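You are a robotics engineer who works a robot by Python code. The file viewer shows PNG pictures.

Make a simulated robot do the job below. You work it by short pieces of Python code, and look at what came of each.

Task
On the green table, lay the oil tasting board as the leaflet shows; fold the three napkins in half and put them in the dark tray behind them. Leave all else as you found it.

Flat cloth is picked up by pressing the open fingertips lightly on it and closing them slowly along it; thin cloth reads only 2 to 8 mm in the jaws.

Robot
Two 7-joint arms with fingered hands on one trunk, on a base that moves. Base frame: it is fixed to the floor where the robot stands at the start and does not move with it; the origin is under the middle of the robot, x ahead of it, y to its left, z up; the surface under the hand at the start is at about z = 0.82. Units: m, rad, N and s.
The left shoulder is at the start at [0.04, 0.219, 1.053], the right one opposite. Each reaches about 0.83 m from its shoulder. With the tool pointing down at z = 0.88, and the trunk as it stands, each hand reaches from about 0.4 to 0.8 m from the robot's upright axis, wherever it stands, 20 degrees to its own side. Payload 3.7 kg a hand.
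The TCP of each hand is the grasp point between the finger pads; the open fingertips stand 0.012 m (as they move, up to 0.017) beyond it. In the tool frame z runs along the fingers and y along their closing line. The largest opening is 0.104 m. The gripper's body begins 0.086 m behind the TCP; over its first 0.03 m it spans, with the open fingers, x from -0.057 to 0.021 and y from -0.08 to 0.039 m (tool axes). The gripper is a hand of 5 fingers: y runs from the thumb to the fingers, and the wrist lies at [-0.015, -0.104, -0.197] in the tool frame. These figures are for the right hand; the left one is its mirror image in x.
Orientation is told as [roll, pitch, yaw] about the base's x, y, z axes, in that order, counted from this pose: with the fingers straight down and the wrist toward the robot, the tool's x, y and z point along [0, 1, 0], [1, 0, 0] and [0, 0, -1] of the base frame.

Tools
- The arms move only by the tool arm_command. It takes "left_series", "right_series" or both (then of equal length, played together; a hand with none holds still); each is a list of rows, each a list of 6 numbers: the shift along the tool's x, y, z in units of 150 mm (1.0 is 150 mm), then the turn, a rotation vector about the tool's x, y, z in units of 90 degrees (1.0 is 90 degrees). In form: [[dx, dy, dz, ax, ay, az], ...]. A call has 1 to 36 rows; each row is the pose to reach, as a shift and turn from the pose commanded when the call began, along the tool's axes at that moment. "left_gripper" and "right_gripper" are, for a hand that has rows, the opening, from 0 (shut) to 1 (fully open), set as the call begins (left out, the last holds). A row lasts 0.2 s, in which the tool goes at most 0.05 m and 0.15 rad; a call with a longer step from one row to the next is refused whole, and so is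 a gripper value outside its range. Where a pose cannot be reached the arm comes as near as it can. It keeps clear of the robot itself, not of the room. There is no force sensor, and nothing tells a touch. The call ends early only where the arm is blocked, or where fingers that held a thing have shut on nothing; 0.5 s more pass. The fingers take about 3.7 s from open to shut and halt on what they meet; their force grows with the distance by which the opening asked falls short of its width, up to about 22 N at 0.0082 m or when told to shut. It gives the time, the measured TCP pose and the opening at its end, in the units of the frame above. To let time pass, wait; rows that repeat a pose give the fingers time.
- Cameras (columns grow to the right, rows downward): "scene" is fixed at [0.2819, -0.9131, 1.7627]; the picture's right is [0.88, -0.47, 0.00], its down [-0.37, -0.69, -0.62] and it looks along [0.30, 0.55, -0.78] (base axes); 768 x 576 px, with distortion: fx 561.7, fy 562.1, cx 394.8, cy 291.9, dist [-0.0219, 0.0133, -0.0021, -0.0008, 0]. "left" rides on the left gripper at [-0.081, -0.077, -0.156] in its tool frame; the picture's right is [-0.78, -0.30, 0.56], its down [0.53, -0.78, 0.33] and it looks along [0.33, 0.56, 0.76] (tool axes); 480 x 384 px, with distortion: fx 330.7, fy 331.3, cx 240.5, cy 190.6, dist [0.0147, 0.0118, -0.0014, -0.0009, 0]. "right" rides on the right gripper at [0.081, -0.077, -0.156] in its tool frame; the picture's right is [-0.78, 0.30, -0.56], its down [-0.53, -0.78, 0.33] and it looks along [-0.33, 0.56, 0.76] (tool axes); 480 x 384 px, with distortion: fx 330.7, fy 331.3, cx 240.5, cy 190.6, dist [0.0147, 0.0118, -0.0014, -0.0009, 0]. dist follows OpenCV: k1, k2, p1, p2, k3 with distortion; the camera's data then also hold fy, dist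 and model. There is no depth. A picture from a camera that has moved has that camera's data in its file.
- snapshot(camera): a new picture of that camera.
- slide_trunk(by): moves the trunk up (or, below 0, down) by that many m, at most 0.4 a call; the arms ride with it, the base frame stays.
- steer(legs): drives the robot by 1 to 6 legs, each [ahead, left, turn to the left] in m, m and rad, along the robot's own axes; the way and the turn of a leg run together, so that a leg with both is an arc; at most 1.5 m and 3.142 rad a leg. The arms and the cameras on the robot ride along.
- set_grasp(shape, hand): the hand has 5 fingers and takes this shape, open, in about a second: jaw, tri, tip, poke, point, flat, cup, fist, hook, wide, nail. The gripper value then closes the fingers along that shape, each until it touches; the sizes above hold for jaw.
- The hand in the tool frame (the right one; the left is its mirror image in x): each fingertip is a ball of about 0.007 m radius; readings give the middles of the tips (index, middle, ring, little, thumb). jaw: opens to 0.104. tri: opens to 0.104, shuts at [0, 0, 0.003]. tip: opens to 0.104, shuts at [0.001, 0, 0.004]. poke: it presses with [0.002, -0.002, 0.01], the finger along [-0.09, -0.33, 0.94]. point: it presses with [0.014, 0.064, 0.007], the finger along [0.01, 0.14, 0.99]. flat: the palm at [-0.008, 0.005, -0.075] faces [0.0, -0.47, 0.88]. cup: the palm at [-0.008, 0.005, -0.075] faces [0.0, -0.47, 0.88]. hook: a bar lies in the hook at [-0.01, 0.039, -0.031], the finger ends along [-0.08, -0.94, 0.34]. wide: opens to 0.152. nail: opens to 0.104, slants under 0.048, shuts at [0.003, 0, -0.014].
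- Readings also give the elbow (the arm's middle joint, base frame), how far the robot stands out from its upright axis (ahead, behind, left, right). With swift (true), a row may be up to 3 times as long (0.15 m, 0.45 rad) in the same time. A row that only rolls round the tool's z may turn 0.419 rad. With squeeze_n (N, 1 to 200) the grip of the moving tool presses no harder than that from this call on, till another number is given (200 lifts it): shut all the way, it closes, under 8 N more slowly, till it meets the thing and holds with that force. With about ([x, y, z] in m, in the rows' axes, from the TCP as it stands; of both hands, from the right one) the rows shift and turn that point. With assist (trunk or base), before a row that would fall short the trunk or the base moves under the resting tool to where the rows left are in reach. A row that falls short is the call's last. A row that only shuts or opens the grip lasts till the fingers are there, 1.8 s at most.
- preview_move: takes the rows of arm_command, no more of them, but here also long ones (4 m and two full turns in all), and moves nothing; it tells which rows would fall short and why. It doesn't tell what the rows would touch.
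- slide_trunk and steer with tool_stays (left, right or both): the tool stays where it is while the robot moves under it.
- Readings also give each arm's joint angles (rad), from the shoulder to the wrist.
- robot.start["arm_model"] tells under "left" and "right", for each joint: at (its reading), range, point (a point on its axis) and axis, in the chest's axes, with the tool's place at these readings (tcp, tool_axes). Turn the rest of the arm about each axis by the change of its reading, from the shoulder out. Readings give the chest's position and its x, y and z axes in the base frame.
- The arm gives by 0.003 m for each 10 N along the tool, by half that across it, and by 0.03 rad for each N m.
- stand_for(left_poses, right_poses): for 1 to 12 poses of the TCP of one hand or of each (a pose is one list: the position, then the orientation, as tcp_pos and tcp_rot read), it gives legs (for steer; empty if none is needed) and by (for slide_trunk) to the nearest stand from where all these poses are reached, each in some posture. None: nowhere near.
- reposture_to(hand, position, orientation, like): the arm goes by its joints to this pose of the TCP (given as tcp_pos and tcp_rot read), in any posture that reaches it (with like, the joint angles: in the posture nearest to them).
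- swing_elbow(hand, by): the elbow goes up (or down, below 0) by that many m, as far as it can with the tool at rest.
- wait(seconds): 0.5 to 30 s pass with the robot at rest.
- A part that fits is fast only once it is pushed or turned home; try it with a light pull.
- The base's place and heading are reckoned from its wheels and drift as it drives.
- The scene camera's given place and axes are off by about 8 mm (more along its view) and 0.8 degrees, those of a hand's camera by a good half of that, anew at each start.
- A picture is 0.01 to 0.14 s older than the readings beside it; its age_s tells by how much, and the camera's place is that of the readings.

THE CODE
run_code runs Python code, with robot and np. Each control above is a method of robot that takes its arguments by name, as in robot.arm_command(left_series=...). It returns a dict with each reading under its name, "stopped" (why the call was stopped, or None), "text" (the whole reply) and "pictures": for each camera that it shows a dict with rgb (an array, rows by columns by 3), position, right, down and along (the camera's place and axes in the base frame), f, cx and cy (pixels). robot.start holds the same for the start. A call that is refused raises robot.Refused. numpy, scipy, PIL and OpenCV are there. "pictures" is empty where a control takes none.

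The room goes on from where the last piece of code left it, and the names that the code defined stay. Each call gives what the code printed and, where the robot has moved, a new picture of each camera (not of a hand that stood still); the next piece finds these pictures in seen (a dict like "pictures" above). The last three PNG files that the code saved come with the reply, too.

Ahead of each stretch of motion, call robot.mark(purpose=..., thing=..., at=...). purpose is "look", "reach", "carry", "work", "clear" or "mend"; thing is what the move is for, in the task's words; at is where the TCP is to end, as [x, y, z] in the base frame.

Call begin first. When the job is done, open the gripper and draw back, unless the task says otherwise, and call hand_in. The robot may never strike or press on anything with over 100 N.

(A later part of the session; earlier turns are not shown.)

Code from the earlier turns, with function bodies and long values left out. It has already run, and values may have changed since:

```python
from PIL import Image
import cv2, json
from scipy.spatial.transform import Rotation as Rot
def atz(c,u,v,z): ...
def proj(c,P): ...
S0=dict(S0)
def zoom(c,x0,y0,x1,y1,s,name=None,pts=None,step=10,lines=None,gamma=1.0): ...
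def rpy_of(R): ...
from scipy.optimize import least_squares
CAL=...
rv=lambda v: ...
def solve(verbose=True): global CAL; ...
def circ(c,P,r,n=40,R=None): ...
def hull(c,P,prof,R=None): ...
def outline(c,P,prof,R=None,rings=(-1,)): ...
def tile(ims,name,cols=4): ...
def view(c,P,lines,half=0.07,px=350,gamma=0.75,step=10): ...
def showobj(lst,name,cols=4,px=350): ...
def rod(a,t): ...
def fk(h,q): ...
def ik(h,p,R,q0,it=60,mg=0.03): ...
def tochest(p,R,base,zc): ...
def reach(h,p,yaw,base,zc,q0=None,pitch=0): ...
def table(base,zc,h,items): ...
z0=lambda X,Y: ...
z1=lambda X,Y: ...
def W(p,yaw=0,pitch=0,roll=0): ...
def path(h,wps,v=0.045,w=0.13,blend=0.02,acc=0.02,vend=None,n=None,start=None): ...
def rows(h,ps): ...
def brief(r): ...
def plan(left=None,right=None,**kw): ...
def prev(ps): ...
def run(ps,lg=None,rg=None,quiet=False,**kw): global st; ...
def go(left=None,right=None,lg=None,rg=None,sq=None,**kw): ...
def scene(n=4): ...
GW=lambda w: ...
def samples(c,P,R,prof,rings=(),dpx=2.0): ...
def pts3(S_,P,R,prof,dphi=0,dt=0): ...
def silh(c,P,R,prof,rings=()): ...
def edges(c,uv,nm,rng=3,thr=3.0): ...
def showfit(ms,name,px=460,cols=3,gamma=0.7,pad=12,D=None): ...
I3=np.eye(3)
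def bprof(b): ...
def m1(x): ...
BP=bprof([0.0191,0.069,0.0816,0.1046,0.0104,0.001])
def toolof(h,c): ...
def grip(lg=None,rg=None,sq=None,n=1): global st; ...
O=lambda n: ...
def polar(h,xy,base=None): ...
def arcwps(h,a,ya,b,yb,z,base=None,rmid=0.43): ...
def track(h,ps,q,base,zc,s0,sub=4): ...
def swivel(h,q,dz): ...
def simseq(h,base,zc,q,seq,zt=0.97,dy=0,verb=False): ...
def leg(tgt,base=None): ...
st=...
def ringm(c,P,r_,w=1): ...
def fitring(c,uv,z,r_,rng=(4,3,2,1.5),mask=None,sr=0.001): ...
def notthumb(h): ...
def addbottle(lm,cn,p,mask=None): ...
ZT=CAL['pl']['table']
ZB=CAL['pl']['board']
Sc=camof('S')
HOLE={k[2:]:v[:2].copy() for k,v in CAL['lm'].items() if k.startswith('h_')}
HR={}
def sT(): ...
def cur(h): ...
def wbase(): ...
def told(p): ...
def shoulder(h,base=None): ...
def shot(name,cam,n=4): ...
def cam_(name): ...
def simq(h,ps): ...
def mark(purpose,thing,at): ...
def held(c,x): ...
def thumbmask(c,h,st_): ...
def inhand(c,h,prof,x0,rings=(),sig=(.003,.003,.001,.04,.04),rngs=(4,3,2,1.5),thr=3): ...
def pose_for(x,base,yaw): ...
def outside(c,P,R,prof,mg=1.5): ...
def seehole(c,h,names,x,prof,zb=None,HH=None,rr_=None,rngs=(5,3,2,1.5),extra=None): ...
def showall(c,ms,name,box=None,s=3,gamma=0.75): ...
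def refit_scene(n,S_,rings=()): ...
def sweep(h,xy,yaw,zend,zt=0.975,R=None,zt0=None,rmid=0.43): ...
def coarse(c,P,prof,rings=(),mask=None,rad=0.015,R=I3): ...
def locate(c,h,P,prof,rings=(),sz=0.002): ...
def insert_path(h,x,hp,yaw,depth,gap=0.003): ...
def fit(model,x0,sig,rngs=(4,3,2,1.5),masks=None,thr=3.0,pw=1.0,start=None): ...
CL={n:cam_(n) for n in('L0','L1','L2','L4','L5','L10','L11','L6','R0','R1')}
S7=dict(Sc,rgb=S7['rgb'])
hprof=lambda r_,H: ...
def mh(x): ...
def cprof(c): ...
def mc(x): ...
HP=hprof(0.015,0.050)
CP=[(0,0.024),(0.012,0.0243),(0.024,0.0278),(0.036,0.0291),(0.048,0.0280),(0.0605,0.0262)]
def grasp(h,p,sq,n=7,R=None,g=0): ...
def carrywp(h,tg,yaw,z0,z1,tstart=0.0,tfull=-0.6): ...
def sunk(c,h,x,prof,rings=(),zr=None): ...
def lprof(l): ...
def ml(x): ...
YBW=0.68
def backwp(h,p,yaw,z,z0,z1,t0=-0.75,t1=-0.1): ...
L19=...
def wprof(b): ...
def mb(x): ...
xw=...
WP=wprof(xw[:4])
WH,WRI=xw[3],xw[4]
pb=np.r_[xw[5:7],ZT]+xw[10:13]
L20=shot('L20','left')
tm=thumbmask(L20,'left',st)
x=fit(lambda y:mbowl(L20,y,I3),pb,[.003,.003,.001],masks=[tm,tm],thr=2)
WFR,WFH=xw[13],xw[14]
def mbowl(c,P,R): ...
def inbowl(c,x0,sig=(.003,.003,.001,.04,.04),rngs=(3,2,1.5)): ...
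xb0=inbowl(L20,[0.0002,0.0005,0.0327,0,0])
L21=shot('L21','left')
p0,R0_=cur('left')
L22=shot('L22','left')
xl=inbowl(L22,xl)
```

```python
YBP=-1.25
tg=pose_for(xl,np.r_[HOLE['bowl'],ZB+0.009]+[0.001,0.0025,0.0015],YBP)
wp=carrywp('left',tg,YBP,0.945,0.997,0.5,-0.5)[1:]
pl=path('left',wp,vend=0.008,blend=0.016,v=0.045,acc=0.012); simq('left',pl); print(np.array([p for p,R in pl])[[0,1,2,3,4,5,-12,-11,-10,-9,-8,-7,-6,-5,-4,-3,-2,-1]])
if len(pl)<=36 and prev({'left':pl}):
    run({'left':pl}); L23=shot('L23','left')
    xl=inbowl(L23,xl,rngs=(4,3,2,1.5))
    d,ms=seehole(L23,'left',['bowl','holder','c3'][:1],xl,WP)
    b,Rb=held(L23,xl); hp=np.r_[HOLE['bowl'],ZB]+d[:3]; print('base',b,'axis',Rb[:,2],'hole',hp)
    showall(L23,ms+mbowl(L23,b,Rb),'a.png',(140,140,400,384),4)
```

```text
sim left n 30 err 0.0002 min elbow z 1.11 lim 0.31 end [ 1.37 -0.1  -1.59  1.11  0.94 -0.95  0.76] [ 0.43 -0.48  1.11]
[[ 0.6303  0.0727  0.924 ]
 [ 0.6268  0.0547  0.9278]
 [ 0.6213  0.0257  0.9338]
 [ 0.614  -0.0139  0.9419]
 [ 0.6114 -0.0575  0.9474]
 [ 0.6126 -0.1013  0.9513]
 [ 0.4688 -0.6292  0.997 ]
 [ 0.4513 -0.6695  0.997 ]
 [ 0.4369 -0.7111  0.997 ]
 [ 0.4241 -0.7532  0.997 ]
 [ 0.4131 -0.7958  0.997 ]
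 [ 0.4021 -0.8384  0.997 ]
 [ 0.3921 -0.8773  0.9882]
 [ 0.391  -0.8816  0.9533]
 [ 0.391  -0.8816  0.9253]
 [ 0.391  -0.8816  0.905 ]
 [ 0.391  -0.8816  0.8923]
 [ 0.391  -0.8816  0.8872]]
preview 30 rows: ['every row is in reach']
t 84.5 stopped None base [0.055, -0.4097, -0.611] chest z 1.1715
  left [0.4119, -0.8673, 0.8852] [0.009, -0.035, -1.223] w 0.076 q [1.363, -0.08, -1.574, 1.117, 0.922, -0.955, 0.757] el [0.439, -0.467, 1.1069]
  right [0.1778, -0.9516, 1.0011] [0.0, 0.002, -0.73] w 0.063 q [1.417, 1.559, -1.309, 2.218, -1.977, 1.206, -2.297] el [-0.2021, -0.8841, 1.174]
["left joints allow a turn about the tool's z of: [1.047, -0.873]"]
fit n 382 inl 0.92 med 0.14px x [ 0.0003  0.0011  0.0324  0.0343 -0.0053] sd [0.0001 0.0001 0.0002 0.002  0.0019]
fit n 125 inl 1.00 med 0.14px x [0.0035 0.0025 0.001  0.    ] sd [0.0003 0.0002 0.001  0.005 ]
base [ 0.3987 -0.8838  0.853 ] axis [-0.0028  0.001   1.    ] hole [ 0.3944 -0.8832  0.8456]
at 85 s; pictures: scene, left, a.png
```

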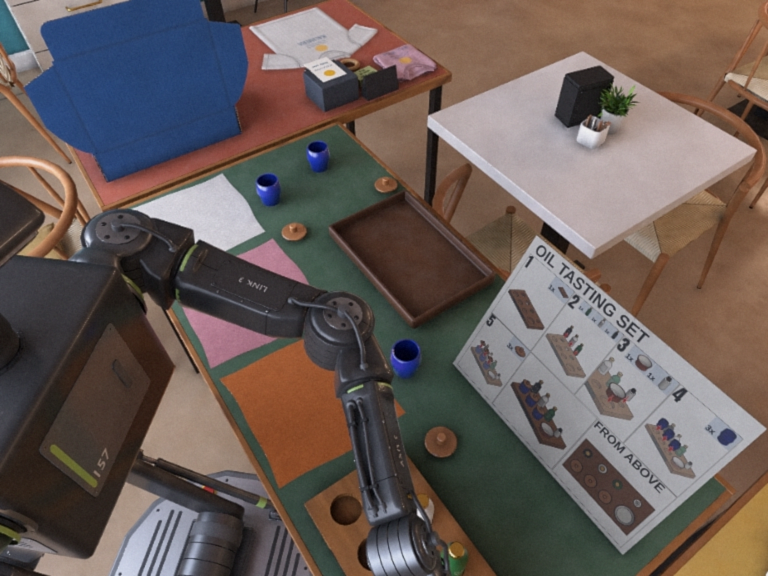

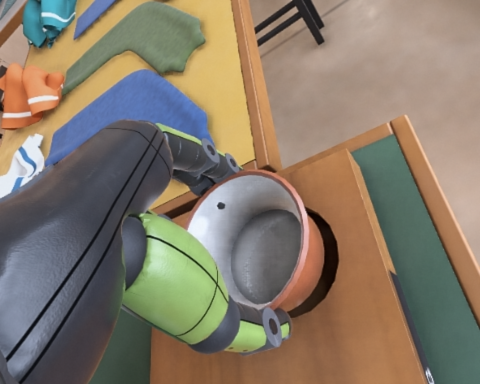

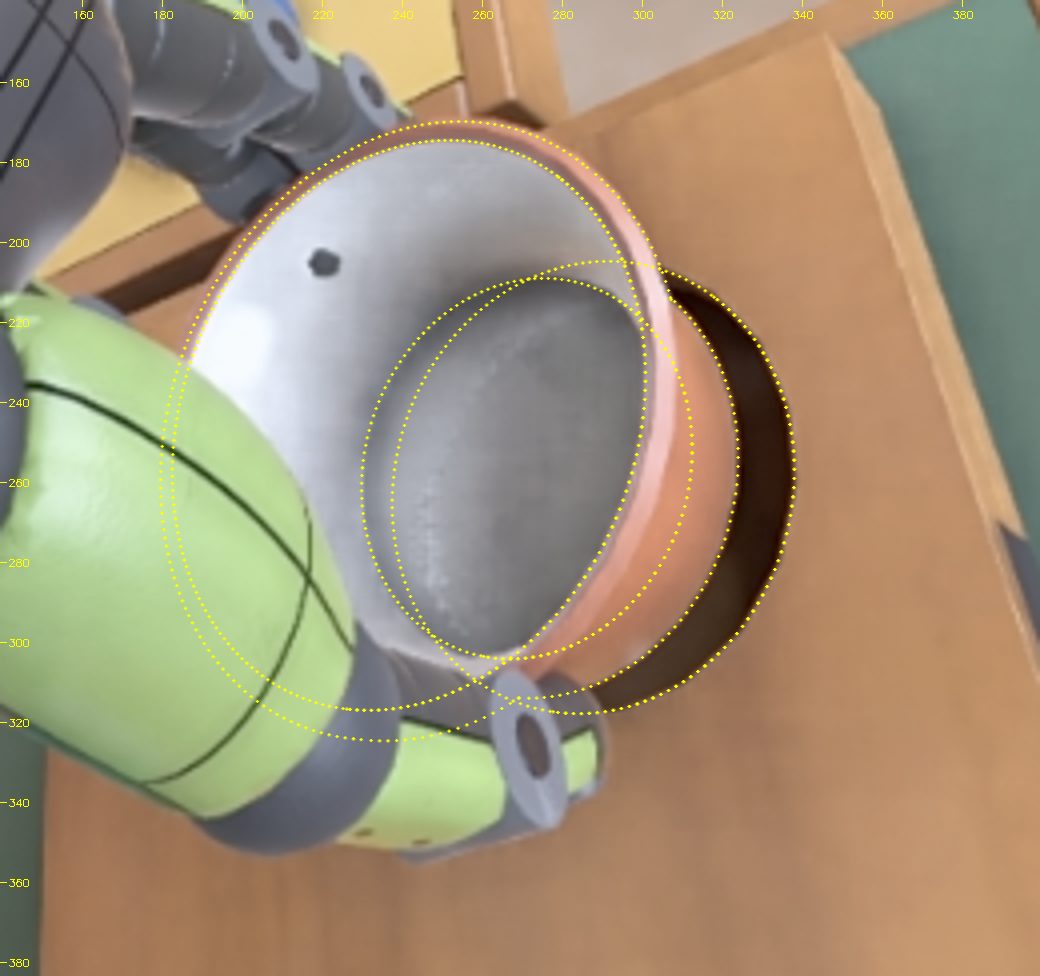

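```python
ps={'left':insert_path('left',xl,hp,YBP,0.0128)}
if prev(ps):
    run(ps); L24=shot('L24','left')
    x2=inbowl(L24,xl); b,Rb=held(L24,x2); print('base',b,'axis',Rb[:,2],'hole',hp)
    showall(L24,mbowl(L24,b,Rb)+[ringm(L24,hp,HR['bowl'])],'a.png',(140,140,400,384),3.5)
```

```text
preview 8 rows: ['every row is in reach']
t 86.4 stopped None base [0.0551, -0.4097, -0.611] chest z 1.1715
  left [0.4076, -0.8668, 0.8666] [0.009, -0.037, -1.224] w 0.0756 q [1.328, -0.089, -1.587, 1.105, 0.885, -0.932, 0.773] el [0.435, -0.4681, 1.096]
  right [0.1776, -0.9515, 1.0012] [0.0, 0.002, -0.73] w 0.063 q [1.417, 1.559, -1.311, 2.218, -1.977, 1.206, -2.297] el [-0.2021, -0.8841, 1.174]
["left joints allow a turn about the tool's z of: [1.047, -0.873]"]
fit n 358 inl 0.85 med 0.22px x [ 0.0004  0.0014  0.0325  0.0355 -0.0142] sd [0.0002 0.0002 0.0003 0.0023 0.0022]
base [ 0.3945 -0.8835  0.8342] axis [0.0058 0.0039 1.    ] hole [ 0.3944 -0.8832  0.8456]
at 86 s; pictures: scene, left, a.png
```

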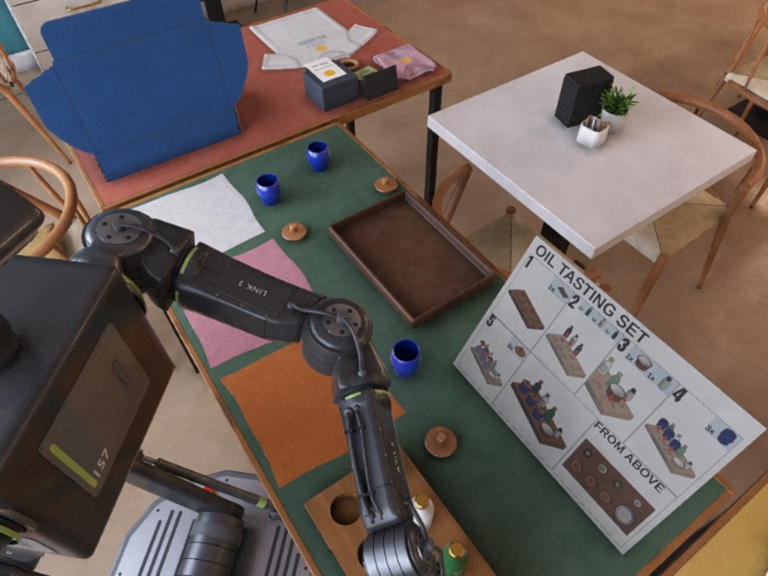

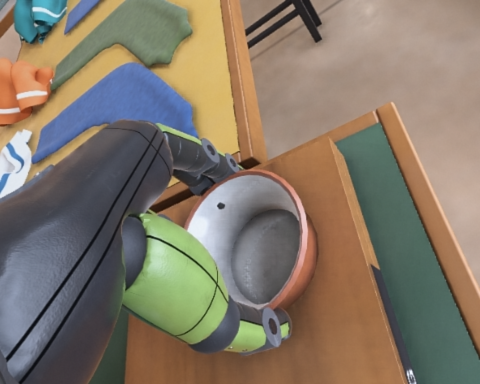

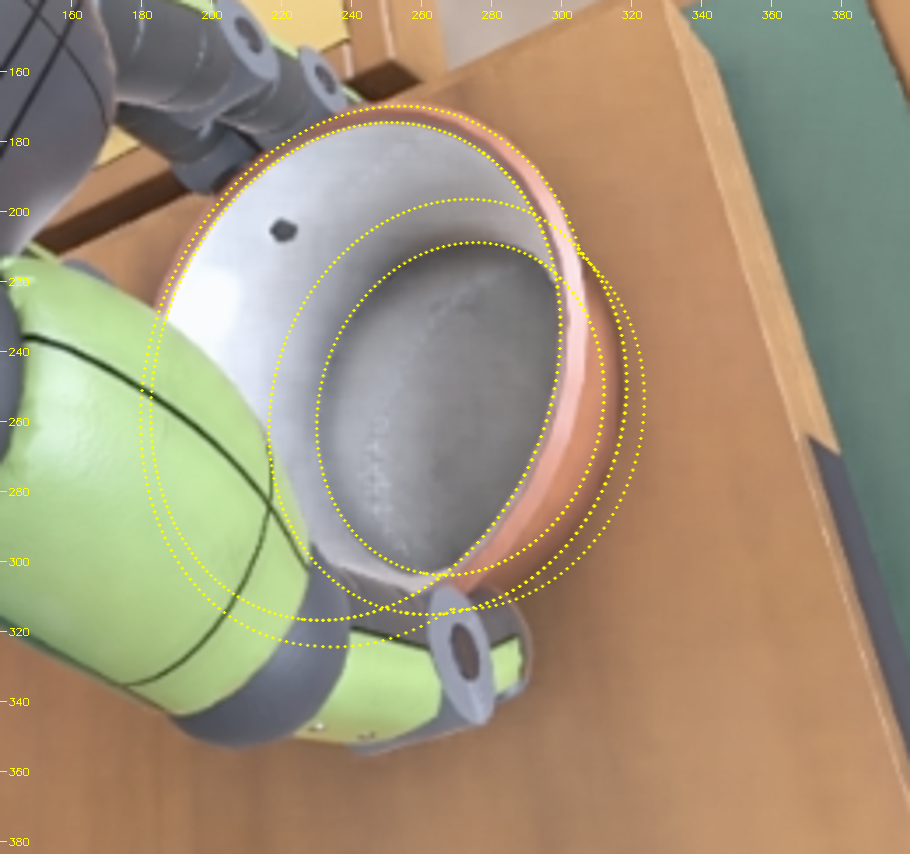

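```python
mark('clear','bowl',cur('left')[0])
grip(lg=1)
L25=shot('L25','left'); x3=inbowl(L25,x2,sig=(.003,.003,.003,.04,.04)); print('bowl now',held(L25,x3)[0],held(L25,x3)[1][:,2])
RCMD={}
def rows(h,ps):
    p0,R0_=cur(h); R0_=RCMD.get(h,R0_)
    return [list(map(float,np.r_[R0_.T@(p-p0)/0.15,Rot.from_matrix(R0_.T@R).as_rotvec()/(np.pi/2)])) for p,R in ps]
def run(ps,lg=None,rg=None,quiet=False,learn=True,**kw):
    global st
    a={h+'_series':rows(h,p) for h,p in ps.items()}; p0={h:cur(h)[0] for h in ps}
    if lg is not None: a['left_gripper']=float(lg)
    if rg is not None: a['right_gripper']=float(rg)
    st=robot.arm_command(**a,**kw)
    for h in ps:
        p,R=cur(h); pt,Rt=ps[h][-1]; D=pt-p0[h]; e=p-pt; er=Rot.from_matrix(R@Rt.T).as_rotvec()
        if st['stopped']: RCMD.pop(h,None)
        else:
            w_=np.zeros(3)
            if learn:
                L2=D@D; g=L2/(L2+0.25); u=D/np.sqrt(L2+1e-12); w_=0.15*(er-g*(er-u*(u@er)))+np.cross(D,e)/(L2+0.25)
            RCMD[h]=rv(w_)@Rt
        print(' ',h,'miss mm',(e*1000).round(1),'rot',er.round(3))
    if not quiet: brief(st)
    return st
def brief(r):
    print('t',r['time_s'],'stopped',r['stopped'],'base',r['robot x, y, heading'],'chest z',r['chest position'][2])
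    for h in ACT: print(' ',h,cur(h)[0],rpy_of(cur(h)[1]).round(3),'w',r[h+'_gripper_width'],'q',r[h+'_joint angles'],'el',r[h+'_elbow'])
    extra=[l for l in r['text'].split('\n') if not any(l.startswith(k) for k in('time_s','left_','right_','trunk','robot x','stands','chest','left joints','right joints'))]
    if extra: print(extra)
ACT=['left']
CRI=0.0232;CH=0.0605
def mcup(c,P,R): return [(c,P,R,CP,()),(c,P+R@[0,0,CH],R,[(-1e-5,CRI),(0,CRI)],(1,))]
def findcup(c,P):
    tm=thumbmask(c,'left',st); p=coarse(c,P,CP,(-1,),tm,rad=0.012)
    return fit(lambda y:mcup(c,y,I3),np.r_[p[:2],P[2]],[.004,.004,.001],(3,2,1.5),masks=[tm,tm],thr=2)
pc=np.r_[O('cupC'),ZT]+[0,0,0.001]; YC=-0.65
pl=path('left',sweep('left',pc,YC,0.90,zt=0.98,rmid=0.3),vend=0.01,blend=0.016,v=0.047); simq('left',pl); print(np.array([p for p,R in pl]))
mark('reach','blue cup',pc+[0,0,0.041])
if prev({'left':pl}):
    run({'left':pl}); L26=shot('L26','left')
    x=findcup(L26,pc); print('in tool',L26['R'].T@(x-L26['tcp'])); showall(L26,mcup(L26,x,I3),'a.png',(180,180,380,360),4)
```

```text
t 88.4 stopped None base [0.0551, -0.4097, -0.611] chest z 1.1715
  left [0.4073, -0.8668, 0.8653] [0.011, -0.035, -1.223] w 0.0961 q [1.326, -0.091, -1.588, 1.103, 0.883, -0.932, 0.773] el [0.435, -0.4681, 1.096]
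  right [0.1777, -0.9517, 1.0011] [0.0, 0.002, -0.73] w 0.063 q [1.417, 1.559, -1.311, 2.218, -1.977, 1.206, -2.297] el [-0.2021, -0.8841, 1.174]
["left joints allow a turn about the tool's z of: [1.047, -0.873]"]
left [[-0.0087, 0.0577, 0.0032], [0.0087, 0.0585, 0.0041], [0.0251, -0.0074, -0.055], [0.0369, -0.0073, -0.0623], [-0.0006, -0.0592, 0.002]]
fit n 369 inl 0.78 med 0.38px x [-0.      0.0002  0.0301  0.0488  0.0039] sd [0.0001 0.0002 0.0003 0.0022 0.0021]
bowl now [ 0.3934 -0.8824  0.8352] [-0.0069 -0.0162  0.9998]
sim left n 18 err 0.0002 min elbow z 1.10 lim 0.28 end [ 1.28  1.34 -1.53  2.2   0.82 -1.03  1.05] [ 0.46 -0.07  1.15]
[[ 0.3928 -0.8813  0.8764]
 [ 0.3928 -0.8813  0.9061]
 [ 0.3929 -0.8811  0.9502]
 [ 0.4024 -0.8577  0.9796]
 [ 0.4196 -0.8159  0.98  ]
 [ 0.4367 -0.774   0.98  ]
 [ 0.4539 -0.7321  0.98  ]
 [ 0.471  -0.6903  0.98  ]
 [ 0.4882 -0.6484  0.98  ]
 [ 0.5054 -0.6066  0.98  ]
 [ 0.5227 -0.5648  0.98  ]
 [ 0.54   -0.523   0.98  ]
 [ 0.5571 -0.4811  0.98  ]
 [ 0.5727 -0.4419  0.9762]
 [ 0.5763 -0.4327  0.9457]
 [ 0.5763 -0.4326  0.9212]
 [ 0.5763 -0.4326  0.906 ]
 [ 0.5763 -0.4326  0.9   ]]
preview 18 rows: ['every row is in reach']
  left miss mm [-0.1 -0.4  1.8] rot [ 0.009 -0.    -0.005]
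t 93.7 stopped None base [0.0551, -0.4097, -0.611] chest z 1.1718
  left [ 0.5762 -0.433   0.9018] [ 0.007  0.005 -0.655] w 0.0961 q [1.295, 1.339, -1.534, 2.196, 0.829, -1.038, 1.04] el [0.462, -0.055, 1.1479]
fit n 281 inl 0.82 med 0.26px x [ 0.5748 -0.4342  0.8191] sd [0.0002 0.0001 0.0003]
in tool [-0.0033 -0.0004  0.0827]
at 94 s; pictures: scene, left, a.png
```

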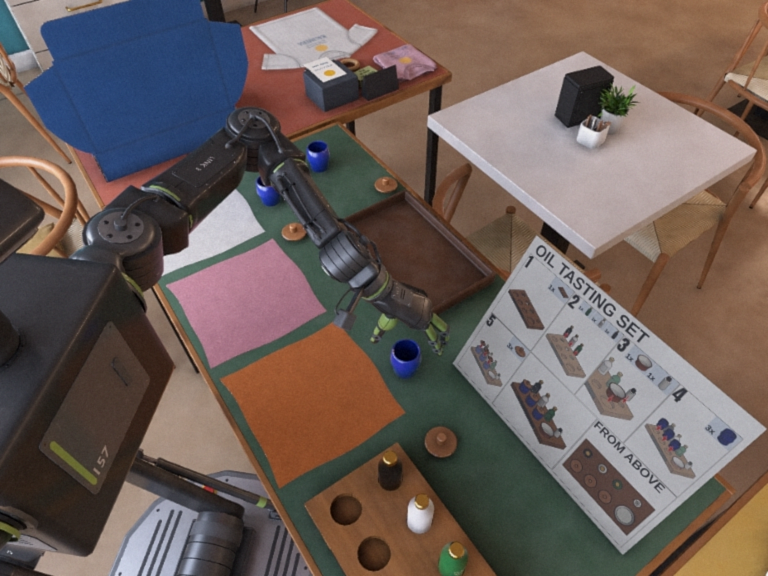

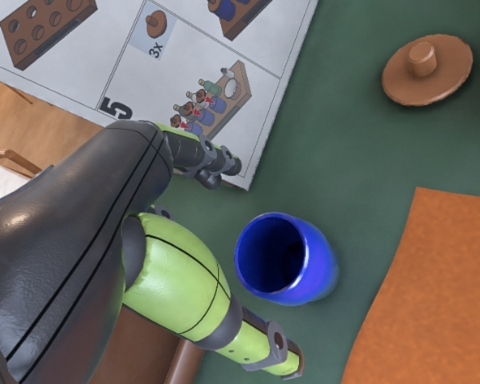

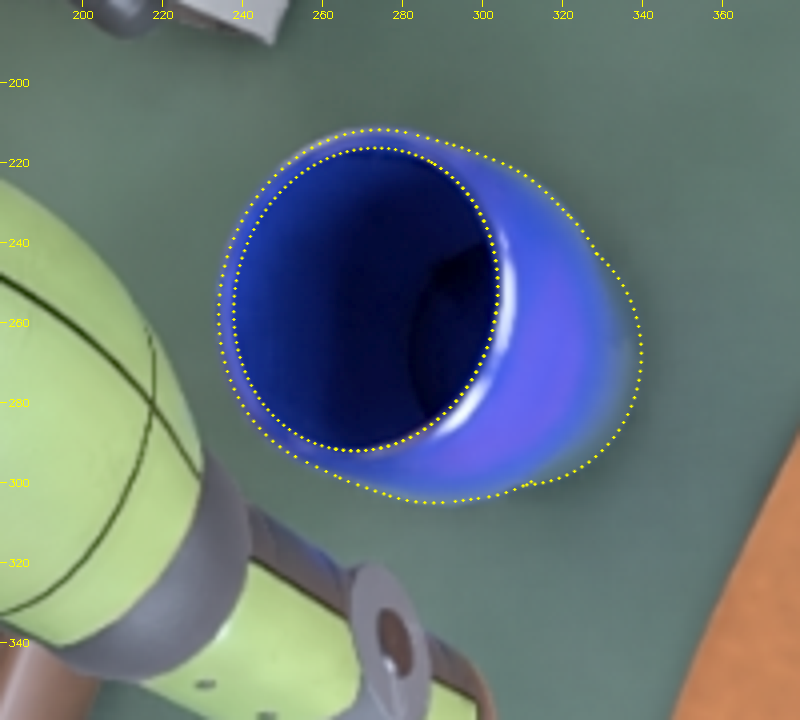

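```python
def incup(c,x0,sig=(.003,.003,.001,.04,.04),rngs=(3,2,1.5),hide=False):
    tm=thumbmask(c,'left',st); m0=tm
    if hide:
        P,R=held(c,x0); u0=proj(c,P+[0,0,0.02])[0]; ax=proj(c,P)[0]-u0; ax/=np.linalg.norm(ax); m0=lambda uv:tm(uv)&((uv-u0)@ax<12)
    return fit(lambda y:mcup(c,*held(c,y)),x0,sig,rngs,masks=[m0,tm],thr=2)
go(left=[W(x+[0,0,0.07],YC),W(x+[0,0,0.041],YC)],v=0.018,acc=0.009,vend=0.006,blend=0.002,lg=GW(0.078))
L27=shot('L27','left'); xc0=incup(L27,[0,0,0.041,0,0])
if np.linalg.norm(xc0[:2])<0.003:
    grip(lg=0,sq=12)
    L28=shot('L28','left'); xl=incup(L28,xc0)
    tile([showall(c,mcup(c,*held(c,y)),None,(160,170,340,340),3.5) for c,y in((L27,xc0),(L28,xl))],'a.png',2)
```

```text
preview 5 rows: ['every row is in reach']
  left miss mm [-1.1 -0.8 -0. ] rot [ 0.     0.004 -0.006]
t 97.9 stopped None base [0.0551, -0.4097, -0.611] chest z 1.1718
  left [ 0.5737 -0.4351  0.8601] [-0.002  0.003 -0.656] w 0.0803 q [1.196, 1.306, -1.571, 2.152, 0.696, -0.96, 1.117] el [0.4648, -0.062, 1.135]
fit n 243 inl 0.77 med 0.38px x [ 0.0012  0.0008  0.0413 -0.0039  0.0162] sd [0.0002 0.0002 0.0003 0.0024 0.0034]
t 100.0 stopped None base [0.0551, -0.4097, -0.611] chest z 1.1718
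  left [ 0.5738 -0.435   0.8605] [-0.002  0.003 -0.656] w 0.0464 q [1.196, 1.306, -1.569, 2.154, 0.698, -0.962, 1.117] el [0.4648, -0.062, 1.135]
left [[-0.0087, 0.0293, 0.0041], [0.0083, 0.0285, 0.0041], [0.0247, -0.0073, -0.0597], [0.035, -0.0074, -0.0664], [0.0, -0.035, 0.0031]]
fit n 200 inl 0.90 med 0.35px x [ 0.0014  0.0013  0.0418 -0.0395  0.0194] sd [0.0002 0.0004 0.0004 0.0042 0.0038]
at 100 s; pictures: scene, left, a.png
```

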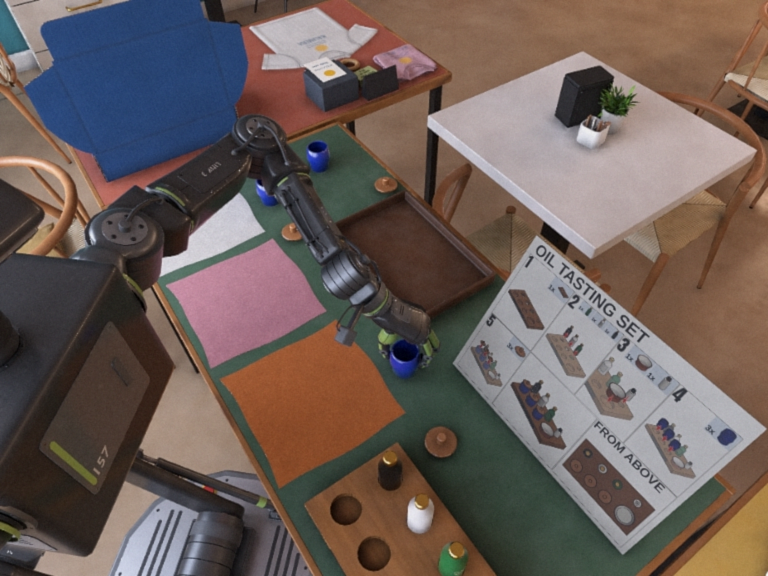

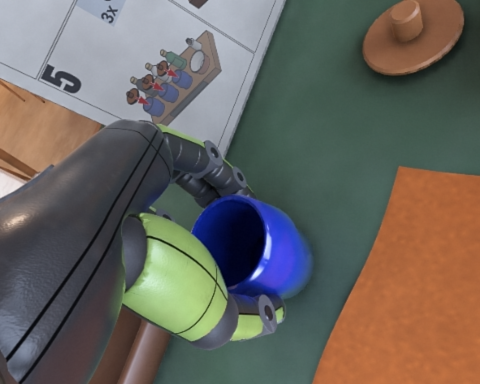

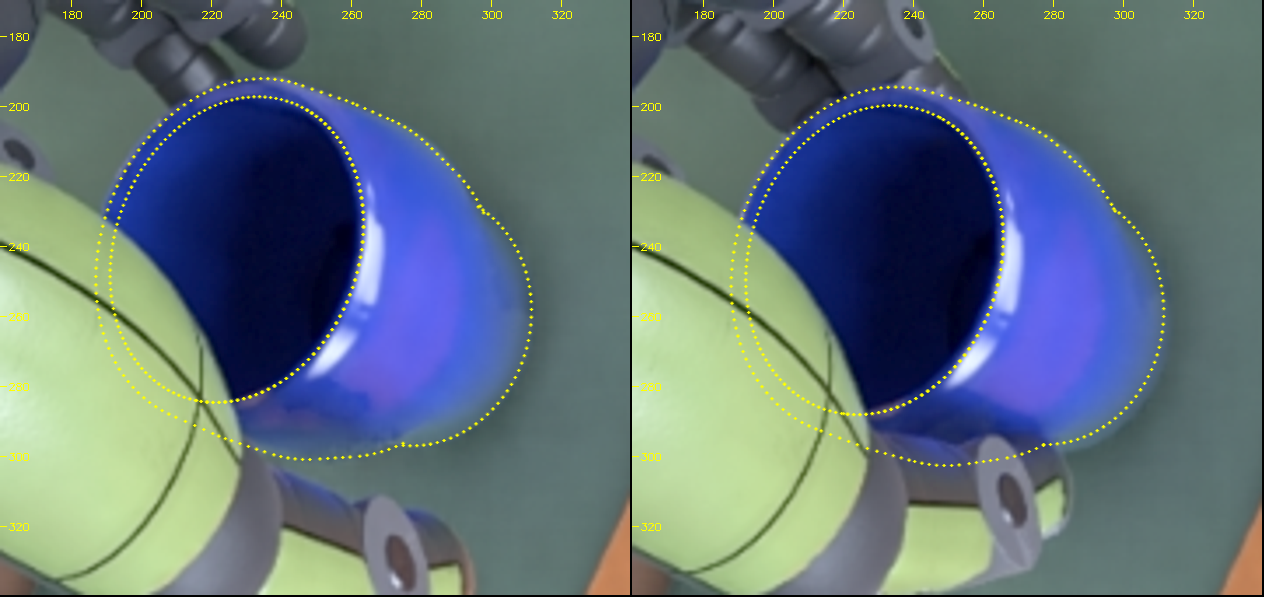

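```python
YCP=np.radians(-117)
tg=pose_for(xl,np.r_[HOLE['c1'],ZB+0.009]+[0.0015,0.001,0.0015],YCP)
p0,R0_=cur('left')
wp=[(np.r_[p0[:2],0.91],R0_),W([0.44,-0.51,0.925],-1.35),W([0.372,-0.57,0.925],-1.8),(tg[0]+[0,0,0.025],tg[1]),tg]
pl=path('left',wp,vend=0.008,blend=0.014,v=0.04,acc=0.015); T=simq('left',pl); print(np.array([np.r_[p,rpy_of(R)[2],t[0]] for (p,R),t in zip(pl,T)]).round(3))
```

```text
sim left n 16 err 0.0002 min elbow z 1.12 lim 0.14 end [ 1.37  0.65 -1.6   2.02  1.41 -0.9  -0.04] [ 0.52 -0.27  1.12]
[[ 0.575 -0.435  0.869 -0.657  1.213  1.312 -1.561  2.161  0.729 -0.973  1.095]
 [ 0.574 -0.435  0.892 -0.659  1.261  1.33  -1.535  2.188  0.801 -1.016  1.055]
 [ 0.557 -0.445  0.912 -0.75   1.301  1.333 -1.515  2.238  0.872 -1.032  0.974]
 [ 0.532 -0.459  0.915 -0.877  1.308  1.315 -1.519  2.28   0.9   -1.01   0.898]
 [ 0.507 -0.472  0.918 -1.004  1.316  1.288 -1.522  2.316  0.931 -0.992  0.822]
 [ 0.483 -0.486  0.92  -1.131  1.326  1.252 -1.526  2.344  0.965 -0.979  0.746]
 [ 0.458 -0.5    0.923 -1.258  1.338  1.205 -1.531  2.365  1.003 -0.969  0.671]
 [ 0.435 -0.515  0.925 -1.385  1.35   1.146 -1.537  2.371  1.045 -0.96   0.593]
 [ 0.416 -0.532  0.925 -1.512  1.361  1.075 -1.545  2.353  1.094 -0.945  0.504]
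 [ 0.396 -0.549  0.925 -1.639  1.373  0.997 -1.553  2.327  1.15  -0.932  0.41 ]
 [ 0.378 -0.566  0.925 -1.766  1.385  0.913 -1.562  2.289  1.213 -0.921  0.309]
 [ 0.367 -0.589  0.924 -1.88   1.403  0.811 -1.568  2.205  1.304 -0.92   0.187]
 [ 0.362 -0.61   0.923 -1.97   1.414  0.722 -1.57   2.114  1.389 -0.927  0.072]
 [ 0.358 -0.624  0.914 -2.03   1.405  0.661 -1.578  2.044  1.431 -0.926 -0.013]
 [ 0.357 -0.626  0.902 -2.041  1.383  0.648 -1.593  2.023  1.417 -0.911 -0.033]
 [ 0.357 -0.627  0.897 -2.042  1.374  0.646 -1.599  2.018  1.408 -0.903 -0.037]]
at 100 s; pictures: none, as the robot has not moved
```

```python
def hover_cup(name,c,names):
    global xl,hp,d
    xl=incup(c,xl,rngs=(4,3,2,1.5))
    d,ms=seehole(c,'left',[name]+names,xl,CP)
    b,Rb=held(c,xl); hp=np.r_[HOLE[name],ZB]+d[:3]; print('base',b,'axis',Rb[:,2],'hole',hp)
    showall(c,ms+mcup(c,b,Rb),'a.png',(100,60,420,384),3.2)
mark('carry','blue cup',tg[0]-[0,0,0.022])
if prev({'left':pl}):
    run({'left':pl}); L29=shot('L29','left'); S29=scene()
    hover_cup('c1',L29,['c2','c3'])
    b,Rb=held(L29,xl); showall(S29,mcup(S29,b-d[:3],Rb)+[ringm(S29,[*HOLE['c1'],ZB],HR['c1'])],'b.png',(305,465,385,545),7)
```

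```text
preview 16 rows: ['every row is in reach']
  left miss mm [-1.3 -0.6 -0.8] rot [0.006 0.001 0.004]
t 103.8 stopped None base [0.055, -0.4097, -0.611] chest z 1.1707
  left [ 0.3557 -0.6273  0.8962] [-0.023  0.044 -2.038] w 0.0461 q [1.408, 0.646, -1.632, 2.021, 1.415, -0.881, -0.019] el [0.5279, -0.2609, 1.127]
fit n 213 inl 0.89 med 0.38px x [-0.0002 -0.0012  0.0413  0.019   0.0105] sd [0.0002 0.0002 0.0004 0.0028 0.0025]
fit n 154 inl 0.68 med 0.55px x [ 0.002   0.0009  0.0007 -0.0049] sd [0.0001 0.0002 0.0003 0.0017]
base [ 0.3583 -0.6254  0.855 ] axis [-0.0145 -0.0597  0.9981] hole [ 0.3582 -0.6266  0.8453]
at 104 s; pictures: scene, left, a.png, b.png
```

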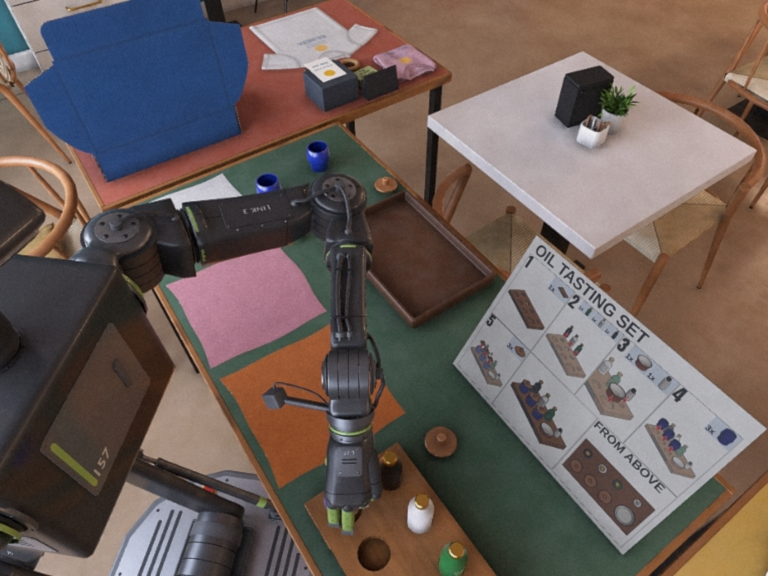

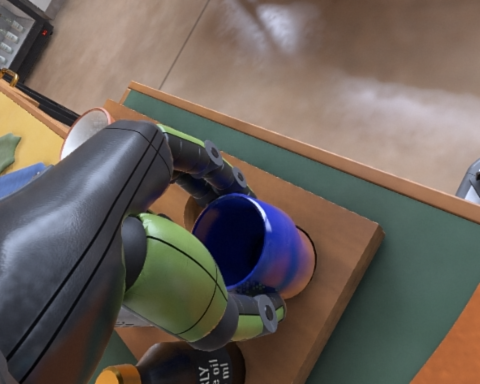

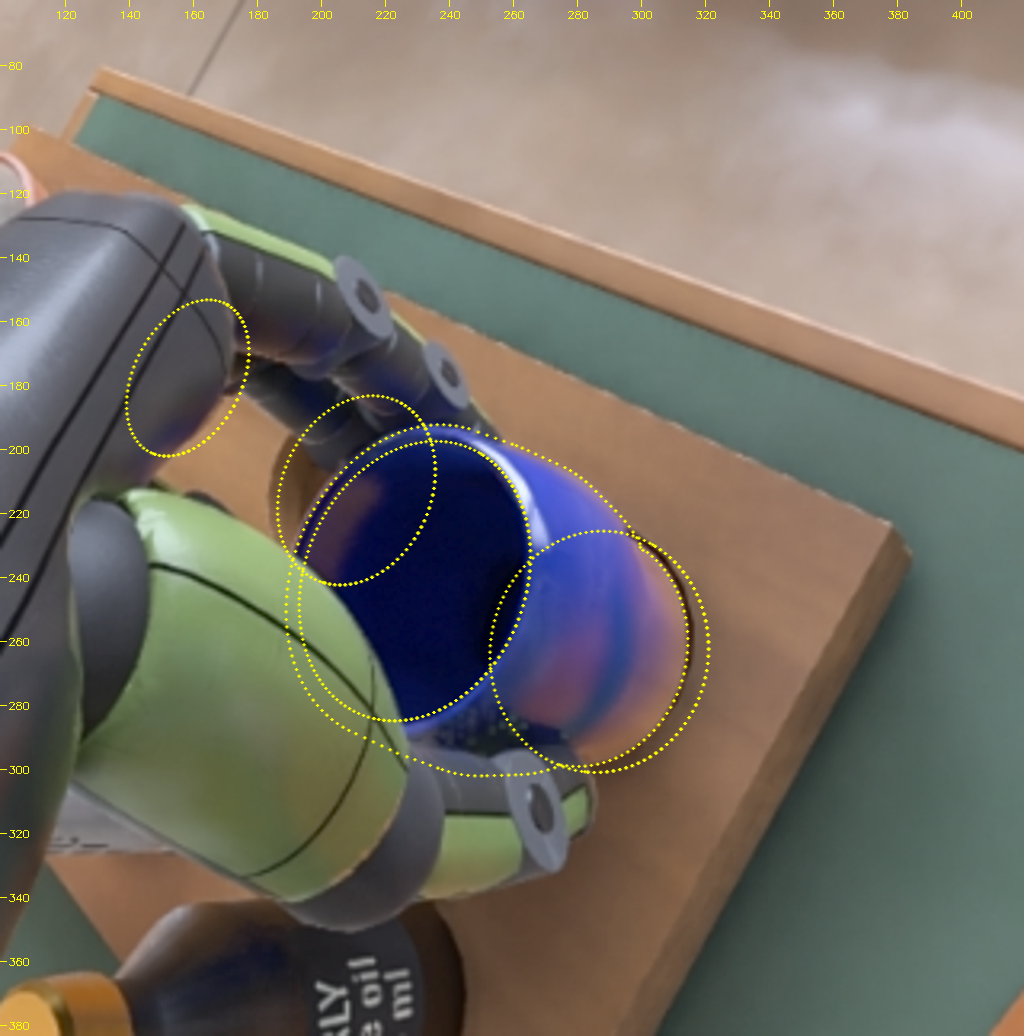

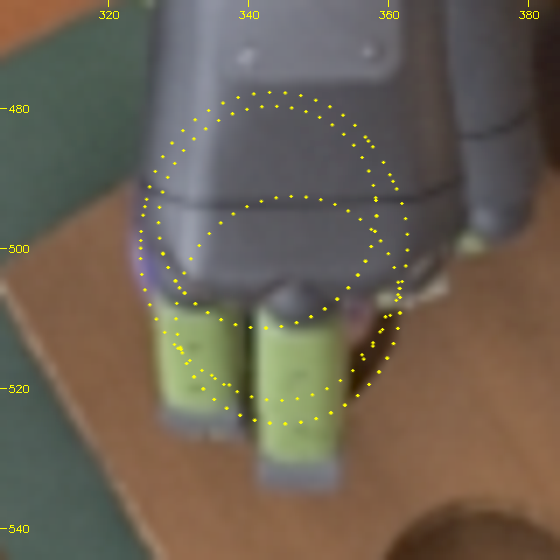

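```python
def boardpts(bp,holes):
    cx,cy,a,Lx,Ly=bp; ex=np.array([np.cos(a),np.sin(a),0]);ey=np.array([-np.sin(a),np.cos(a),0]); C=np.array([cx,cy,ZB]); X=[];T=[];lab=[]
    for nm_,o,t,L in(('far',ex*Lx/2,ey,Ly),('near',-ex*Lx/2,ey,Ly),('left',ey*Ly/2,ex,Lx),('right',-ey*Ly/2,ex,Lx)):
        for s in np.linspace(-0.48,0.48,130 if nm_ in('far','near') else 70): X.append(C+o+t*s*L);T.append(t);lab.append(nm_)
    for n in holes:
        for ph in np.linspace(0,2*np.pi,80,endpoint=False):
            X.append(np.r_[HOLE[n],ZB]+HR[n]*np.array([np.cos(ph),np.sin(ph),0]));T.append([-np.sin(ph),np.cos(ph),0]);lab.append(n)
    return np.array(X),np.array(T),np.array(lab)
PALM={'left':np.float32([[0,200],[60,150],[115,116],[162,118],[215,145],[245,168],[266,200],[262,222],[215,225],[225,262],[232,300],[228,345],[180,340],[122,305],[86,384],[0,384]])}
def handmask(c,h='left'):
    tm=thumbmask(c,h,st); return lambda uv:tm(uv)&np.array([cv2.pointPolygonTest(PALM[h],(float(a),float(b)),True)<-2 for a,b in uv])
def fitpts(views,x0,sig,rngs=(4,3,2,1.5),thr=2):
    """views(x)->list of (cam,X,T,mask)"""
    x0=np.array(x0,float);x=x0.copy();sig=np.array(sig,float)
    for rng in rngs:
        D=[]
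        for c,X,T,mk in views(x):
            uv=proj(c,X); tg=proj(c,X+T*1e-4)-uv; nm=np.stack([tg[:,1],-tg[:,0]],1); nm/=np.linalg.norm(nm,axis=1)[:,None]+1e-12
            i=np.where((uv[:,0]>4)&(uv[:,1]>4)&(uv[:,0]<c['rgb'].shape[1]-5)&(uv[:,1]<c['rgb'].shape[0]-5))[0]
            if mk is not None: i=i[mk(uv[i])]
            e,ok=edges(c,uv[i],nm[i],rng,thr); D.append((i[ok],e[ok],nm[i][ok]))
        raw=lambda y:np.concatenate([((proj(v[0],v[1][d_[0]])-d_[1])*d_[2]).sum(1)/0.4 for v,d_ in zip(views(x0+y*sig),D)])
        def res(y):
            r=raw(y); return np.r_[0.6*np.sign(r)*np.sqrt(np.log1p((r/1.2)**2)),y]
        s=least_squares(res,(x-x0)/sig,max_nfev=20); x=x0+s.x*sig
    r=raw(s.x); print('fit n',len(r),'inl %.2f'%np.mean(abs(r)<2),'med %.2fpx'%(np.median(abs(r))*0.4),'x',x,'sd',(np.sqrt(np.diag(np.linalg.inv(s.jac.T@s.jac)))*sig).round(4))
    fitpts.uv=[proj(v[0],v[1][d_[0]]) for v,d_ in zip(views(x),D)]; return x
def moved(X,d,piv): return piv+(X-piv)@rv([d[4] if len(d)>4 else 0,d[5] if len(d)>4 else 0,d[3]]).T+d[:3]
def dots(c,uv,name=None,box=None,s=2,gamma=0.75,ms=()):
    box=box or (0,0,c['rgb'].shape[1],c['rgb'].shape[0]); im=showall(c,ms,None,box,s,gamma)
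    for p in uv: cv2.circle(im,tuple(int(v) for v in (p-[box[0],box[1]]+0.5)*s*16),16,(0,255,255),-1,cv2.LINE_AA,4)
    if name: Image.fromarray(im).save(name)
    return im
a_,b_=atz(Sc,397,441.6,ZB),atz(Sc,304.5,504,ZB); fr=CAL['lm']['boardFR']; ang=np.arctan2(*(a_-b_)[1::-1]); Lx=np.linalg.norm(a_-b_);Ly=np.linalg.norm(fr-a_); print(a_,b_,fr,ang,Lx,Ly)
bp0=[*((b_+fr)/2)[:2],ang,Lx,Ly]; piv=np.array([0.41,-0.75,ZB]); SB=dict(Sc,rgb=S0['rgb'])
CV=[(cam_('L6'),['green','c2','c3','holder','bowl']),(cam_('L13'),['c1','c2','c3']),(cam_('L17'),['bowl'])]
palm=lambda uv:np.array([cv2.pointPolygonTest(PALM['left'],(float(a),float(b)),True)<-2 for a,b in uv])&~((uv[:,0]<330)&(uv[:,0]>170)&(uv[:,1]>200)&(uv[:,1]<335))
def vw(x):
    out=[(SB,*boardpts(x[:5],['black','white','green','c1','c2'])[:2],None)]
    for k,(c,hs) in enumerate(CV):
        X,T,_=boardpts(x[:5],hs); out.append((c,moved(X,x[5+6*k:11+6*k],piv),T,palm))
    return out
xB=fitpts(vw,bp0+[0.0015,0.0013,0.0015,0.0035,0,0]*3,[.002,.002,.005,.003,.003]+[.002,.002,.002,.004,.004,.004]*3,(3,2,1.5))
BPAR=xB[:5]; tile([dots(v[0],u,box=(280,384,520,576) if v[0] is SB else None,s=2.6 if v[0] is SB else 1.4) for v,u in zip(vw(xB),fitpts.uv)],'a.png',2)
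def seeboard(c,name,x,prof,holes,d0=(0.0015,0.001,0.0015,0.003,0,0),others=(),rngs=(6,4,3,2,1.5)):
    X,T,lab=boardpts(BPAR,holes); piv=np.r_[HOLE[name],ZB]; ms=[handmask(c)]+([outside(c,*held(c,x),prof)] if x is not None else [])+[outside(c,np.r_[HOLE[n],ZB-0.012]+d0[:3],I3,pf,3) for n,pf in others]
    return fitpts(lambda d:[(c,moved(X,d,piv),T,lambda uv:np.all([m(uv) for m in ms],0))],d0,[.003,.003,.0015,.005,.004,.004],rngs)
PLACED=[('black',BP),('white',BP),('green',BP),('bowl',WP),('holder',HP)]
d=seeboard(L29,'c1',xl,CP,['c1','c2'],others=PLACED); hp=np.r_[HOLE['c1'],ZB]+d[:3]; print(hp)
dots(L29,fitpts.uv[0],'b.png',(100,60,420,384),3.2,ms=[ringm(L29,hp,HR['c1'])])
```

```text
[ 0.4828 -0.5685  0.8446] [ 0.3017 -0.5895  0.8446] [ 0.5209 -0.9292  0.8448] 0.11533883069672365 0.18239887410975733 0.36275542105615743
fit n 1387 inl 0.96 med 0.13px x [ 0.4101 -0.7595  0.104   0.1842  0.365   0.0018  0.0012  0.0014  0.0038  0.0004  0.0036  0.0019  0.0003  0.0011  0.0037 -0.0028  0.0021  0.0007  0.0026
  0.0011  0.0028 -0.0025  0.0013] sd [0.0001 0.0001 0.0008 0.0003 0.0002 0.0001 0.0001 0.0002 0.0007 0.0012 0.0017 0.0001 0.0001 0.0002 0.0009 0.0019 0.0021 0.0004 0.0002 0.0006 0.0024 0.0032
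 0.0034]
fit n 129 inl 0.88 med 0.26px x [ 0.0032  0.0006  0.0019  0.0006 -0.0024  0.0001] sd [0.0001 0.0003 0.0009 0.0009 0.0025 0.0039]
[ 0.3595 -0.6269  0.8465]
at 104 s; pictures: a.png, b.png
```

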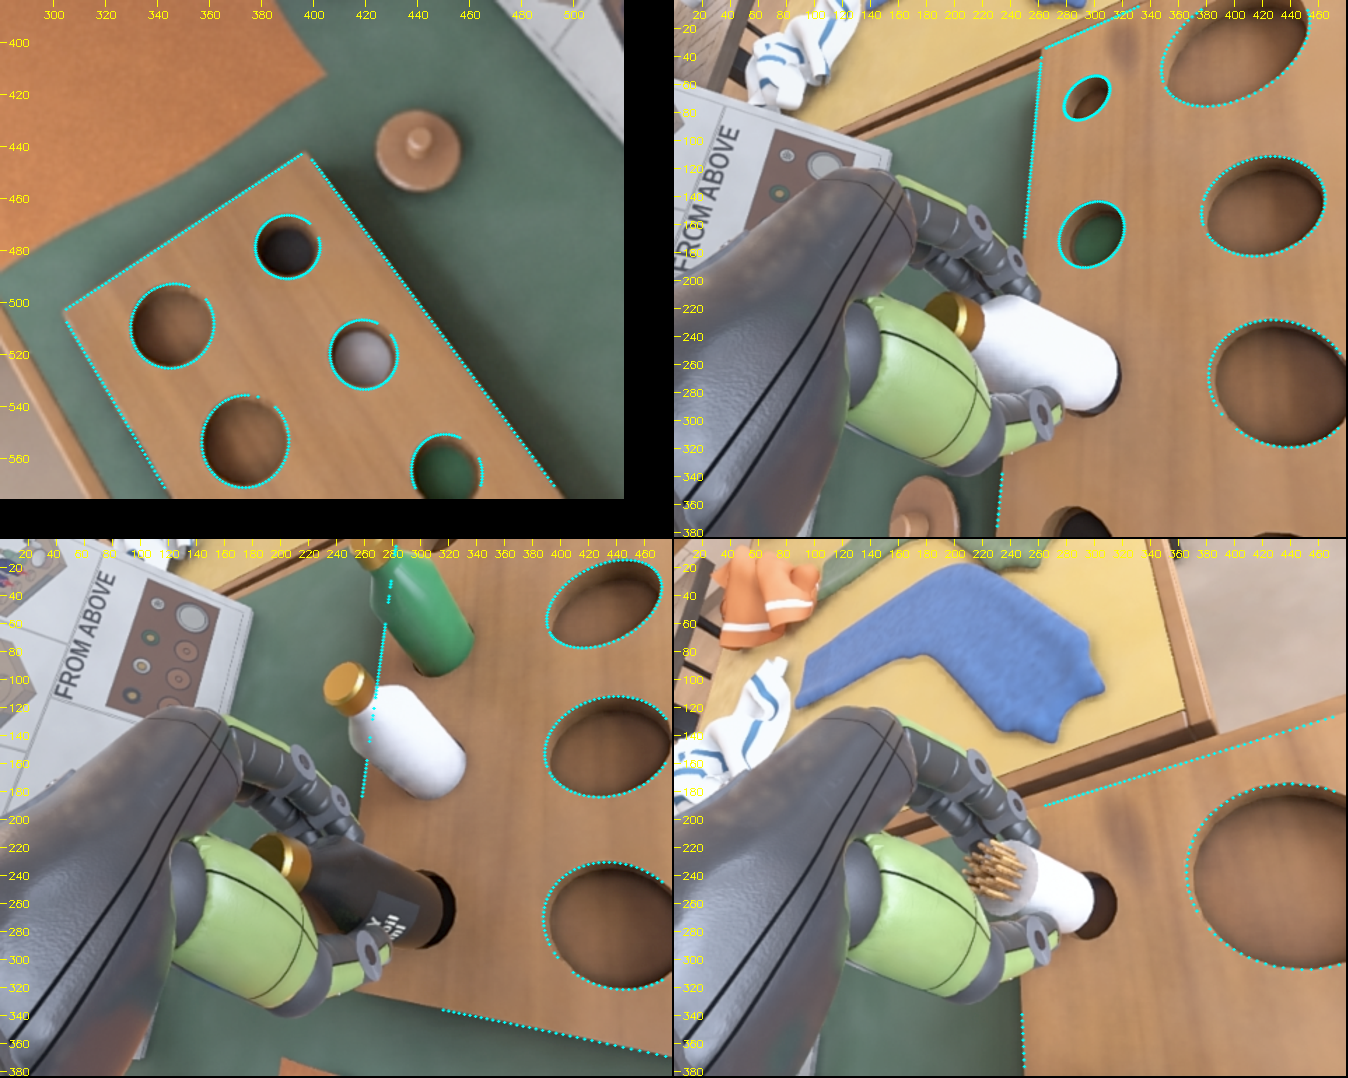

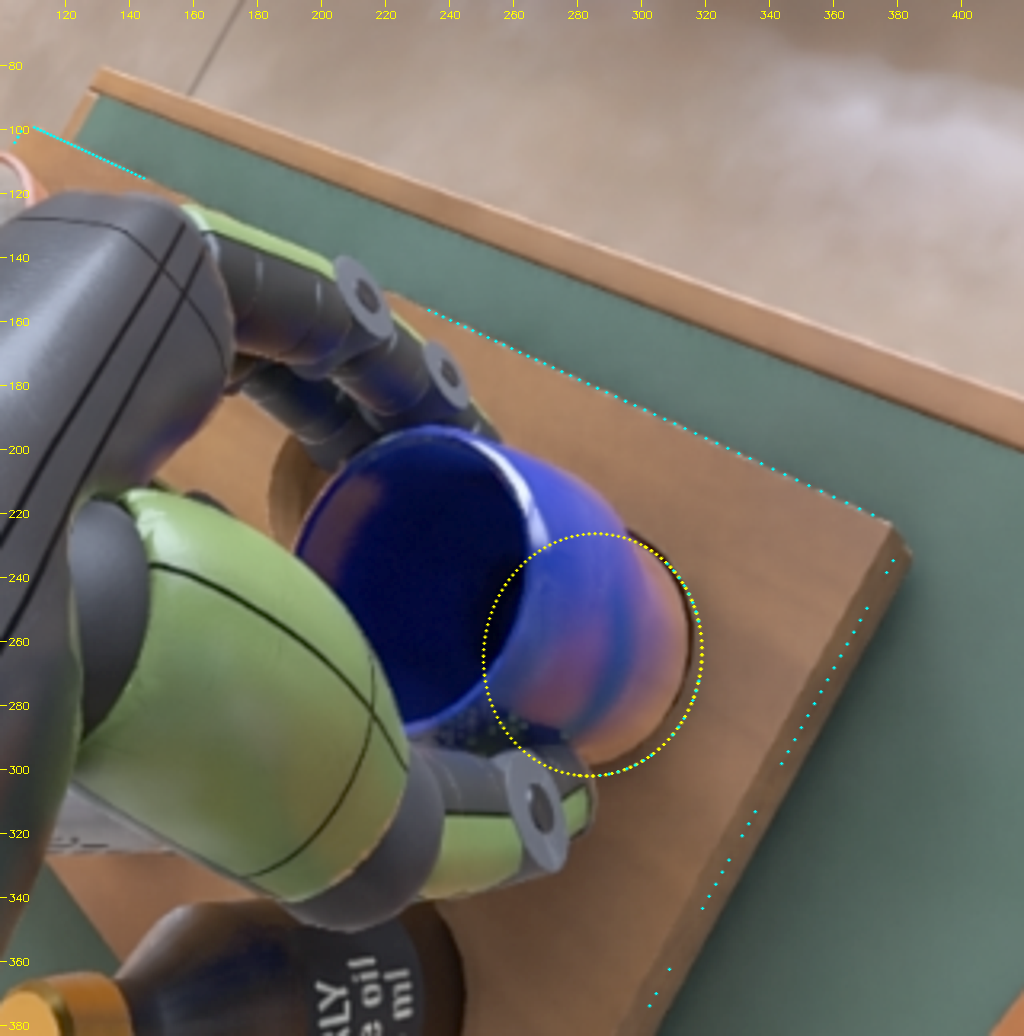

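```python
def corner(sx,sy):
    cx,cy,a,Lx,Ly=BPAR; return np.array([cx,cy,ZB])+sx*Lx/2*np.array([np.cos(a),np.sin(a),0])+sy*Ly/2*np.array([-np.sin(a),np.cos(a),0])
def seeboard(c,name,x,prof,holes,d0=(0.0015,0.001,0.0015,0.003,0,0),others=(),rngs=(3,2,1.5),low=(),thr=2,search=0.005):
    X,T,lab=boardpts(BPAR,holes); piv=np.r_[HOLE[name],ZB]; d0=np.array(d0,float)
    for l in low: X=np.vstack([X,X[:len(lab)][lab==l]-[0,0,ZB-ZT]]);T=np.vstack([T,T[:len(lab)][lab==l]])
    ms=[handmask(c)]+([outside(c,*held(c,x),prof,0.8)] if x is not None else [])+[outside(c,np.r_[HOLE[n],ZB-0.012]+d0[:3],I3,pf,4) for n,pf in others]
    mk=lambda uv:np.all([m(uv) for m in ms],0); dd=d0.copy()
    if search:
        uv=proj(c,moved(X,d0,piv)); i=np.where((uv[:,0]>10)&(uv[:,1]>10)&(uv[:,0]<470)&(uv[:,1]<374))[0]; i=i[mk(uv[i])]
        tg=proj(c,moved(X[i],d0,piv)+T[i]*1e-4)-uv[i]; nm=np.stack([tg[:,1],-tg[:,0]],1); nm/=np.linalg.norm(nm,axis=1)[:,None]
        f=cv2.GaussianBlur(c['rgb'].astype(float),(0,0),0.8); gx=cv2.Sobel(f,cv2.CV_64F,1,0)/8; gy=cv2.Sobel(f,cv2.CV_64F,0,1)/8; best=-1
        for dx in np.arange(-search,search+1e-6,0.0005):
            for dy in np.arange(-search,search+1e-6,0.0005):
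                u=np.rint(proj(c,moved(X[i],d0,piv)+[dx,dy,0])).astype(int); u[:,0]=u[:,0].clip(0,479);u[:,1]=u[:,1].clip(0,383)
                s=np.sqrt(np.minimum(np.linalg.norm(gx[u[:,1],u[:,0]]*nm[:,:1]+gy[u[:,1],u[:,0]]*nm[:,1:],axis=1),15)).mean()
                if s>best: best=s; dd=d0+[dx,dy,0,0,0,0]
    return fitpts(lambda d:[(c,moved(X,d,piv),T,mk)],dd,[.003,.003,.0015,.005,.004,.004],rngs,thr)
print(atz(L29,378,222.3,ZB+0.0015)-corner(-1,1))
d=seeboard(L29,'c1',xl,CP,['c1','c2'],others=PLACED,low=['left']); hp=np.r_[HOLE['c1'],ZB]+d[:3]; print(hp,held(L29,xl)[0])
dots(L29,fitpts.uv[0],'b.png',(100,60,420,384),3.2,ms=[ringm(L29,hp,HR['c1'])])
zoom(L29,170,170,340,320,6,'a.png',gamma=0.8);
```

```text
[ 0.0031 -0.0032  0.0015]
fit n 163 inl 1.00 med 0.13px x [ 0.0034 -0.0026  0.001   0.0006 -0.0012  0.0009] sd [0.0001 0.0002 0.0009 0.0008 0.0022 0.0036]
[ 0.3597 -0.6302  0.8456] [ 0.3583 -0.6254  0.855 ]
at 104 s; pictures: b.png, a.png
```

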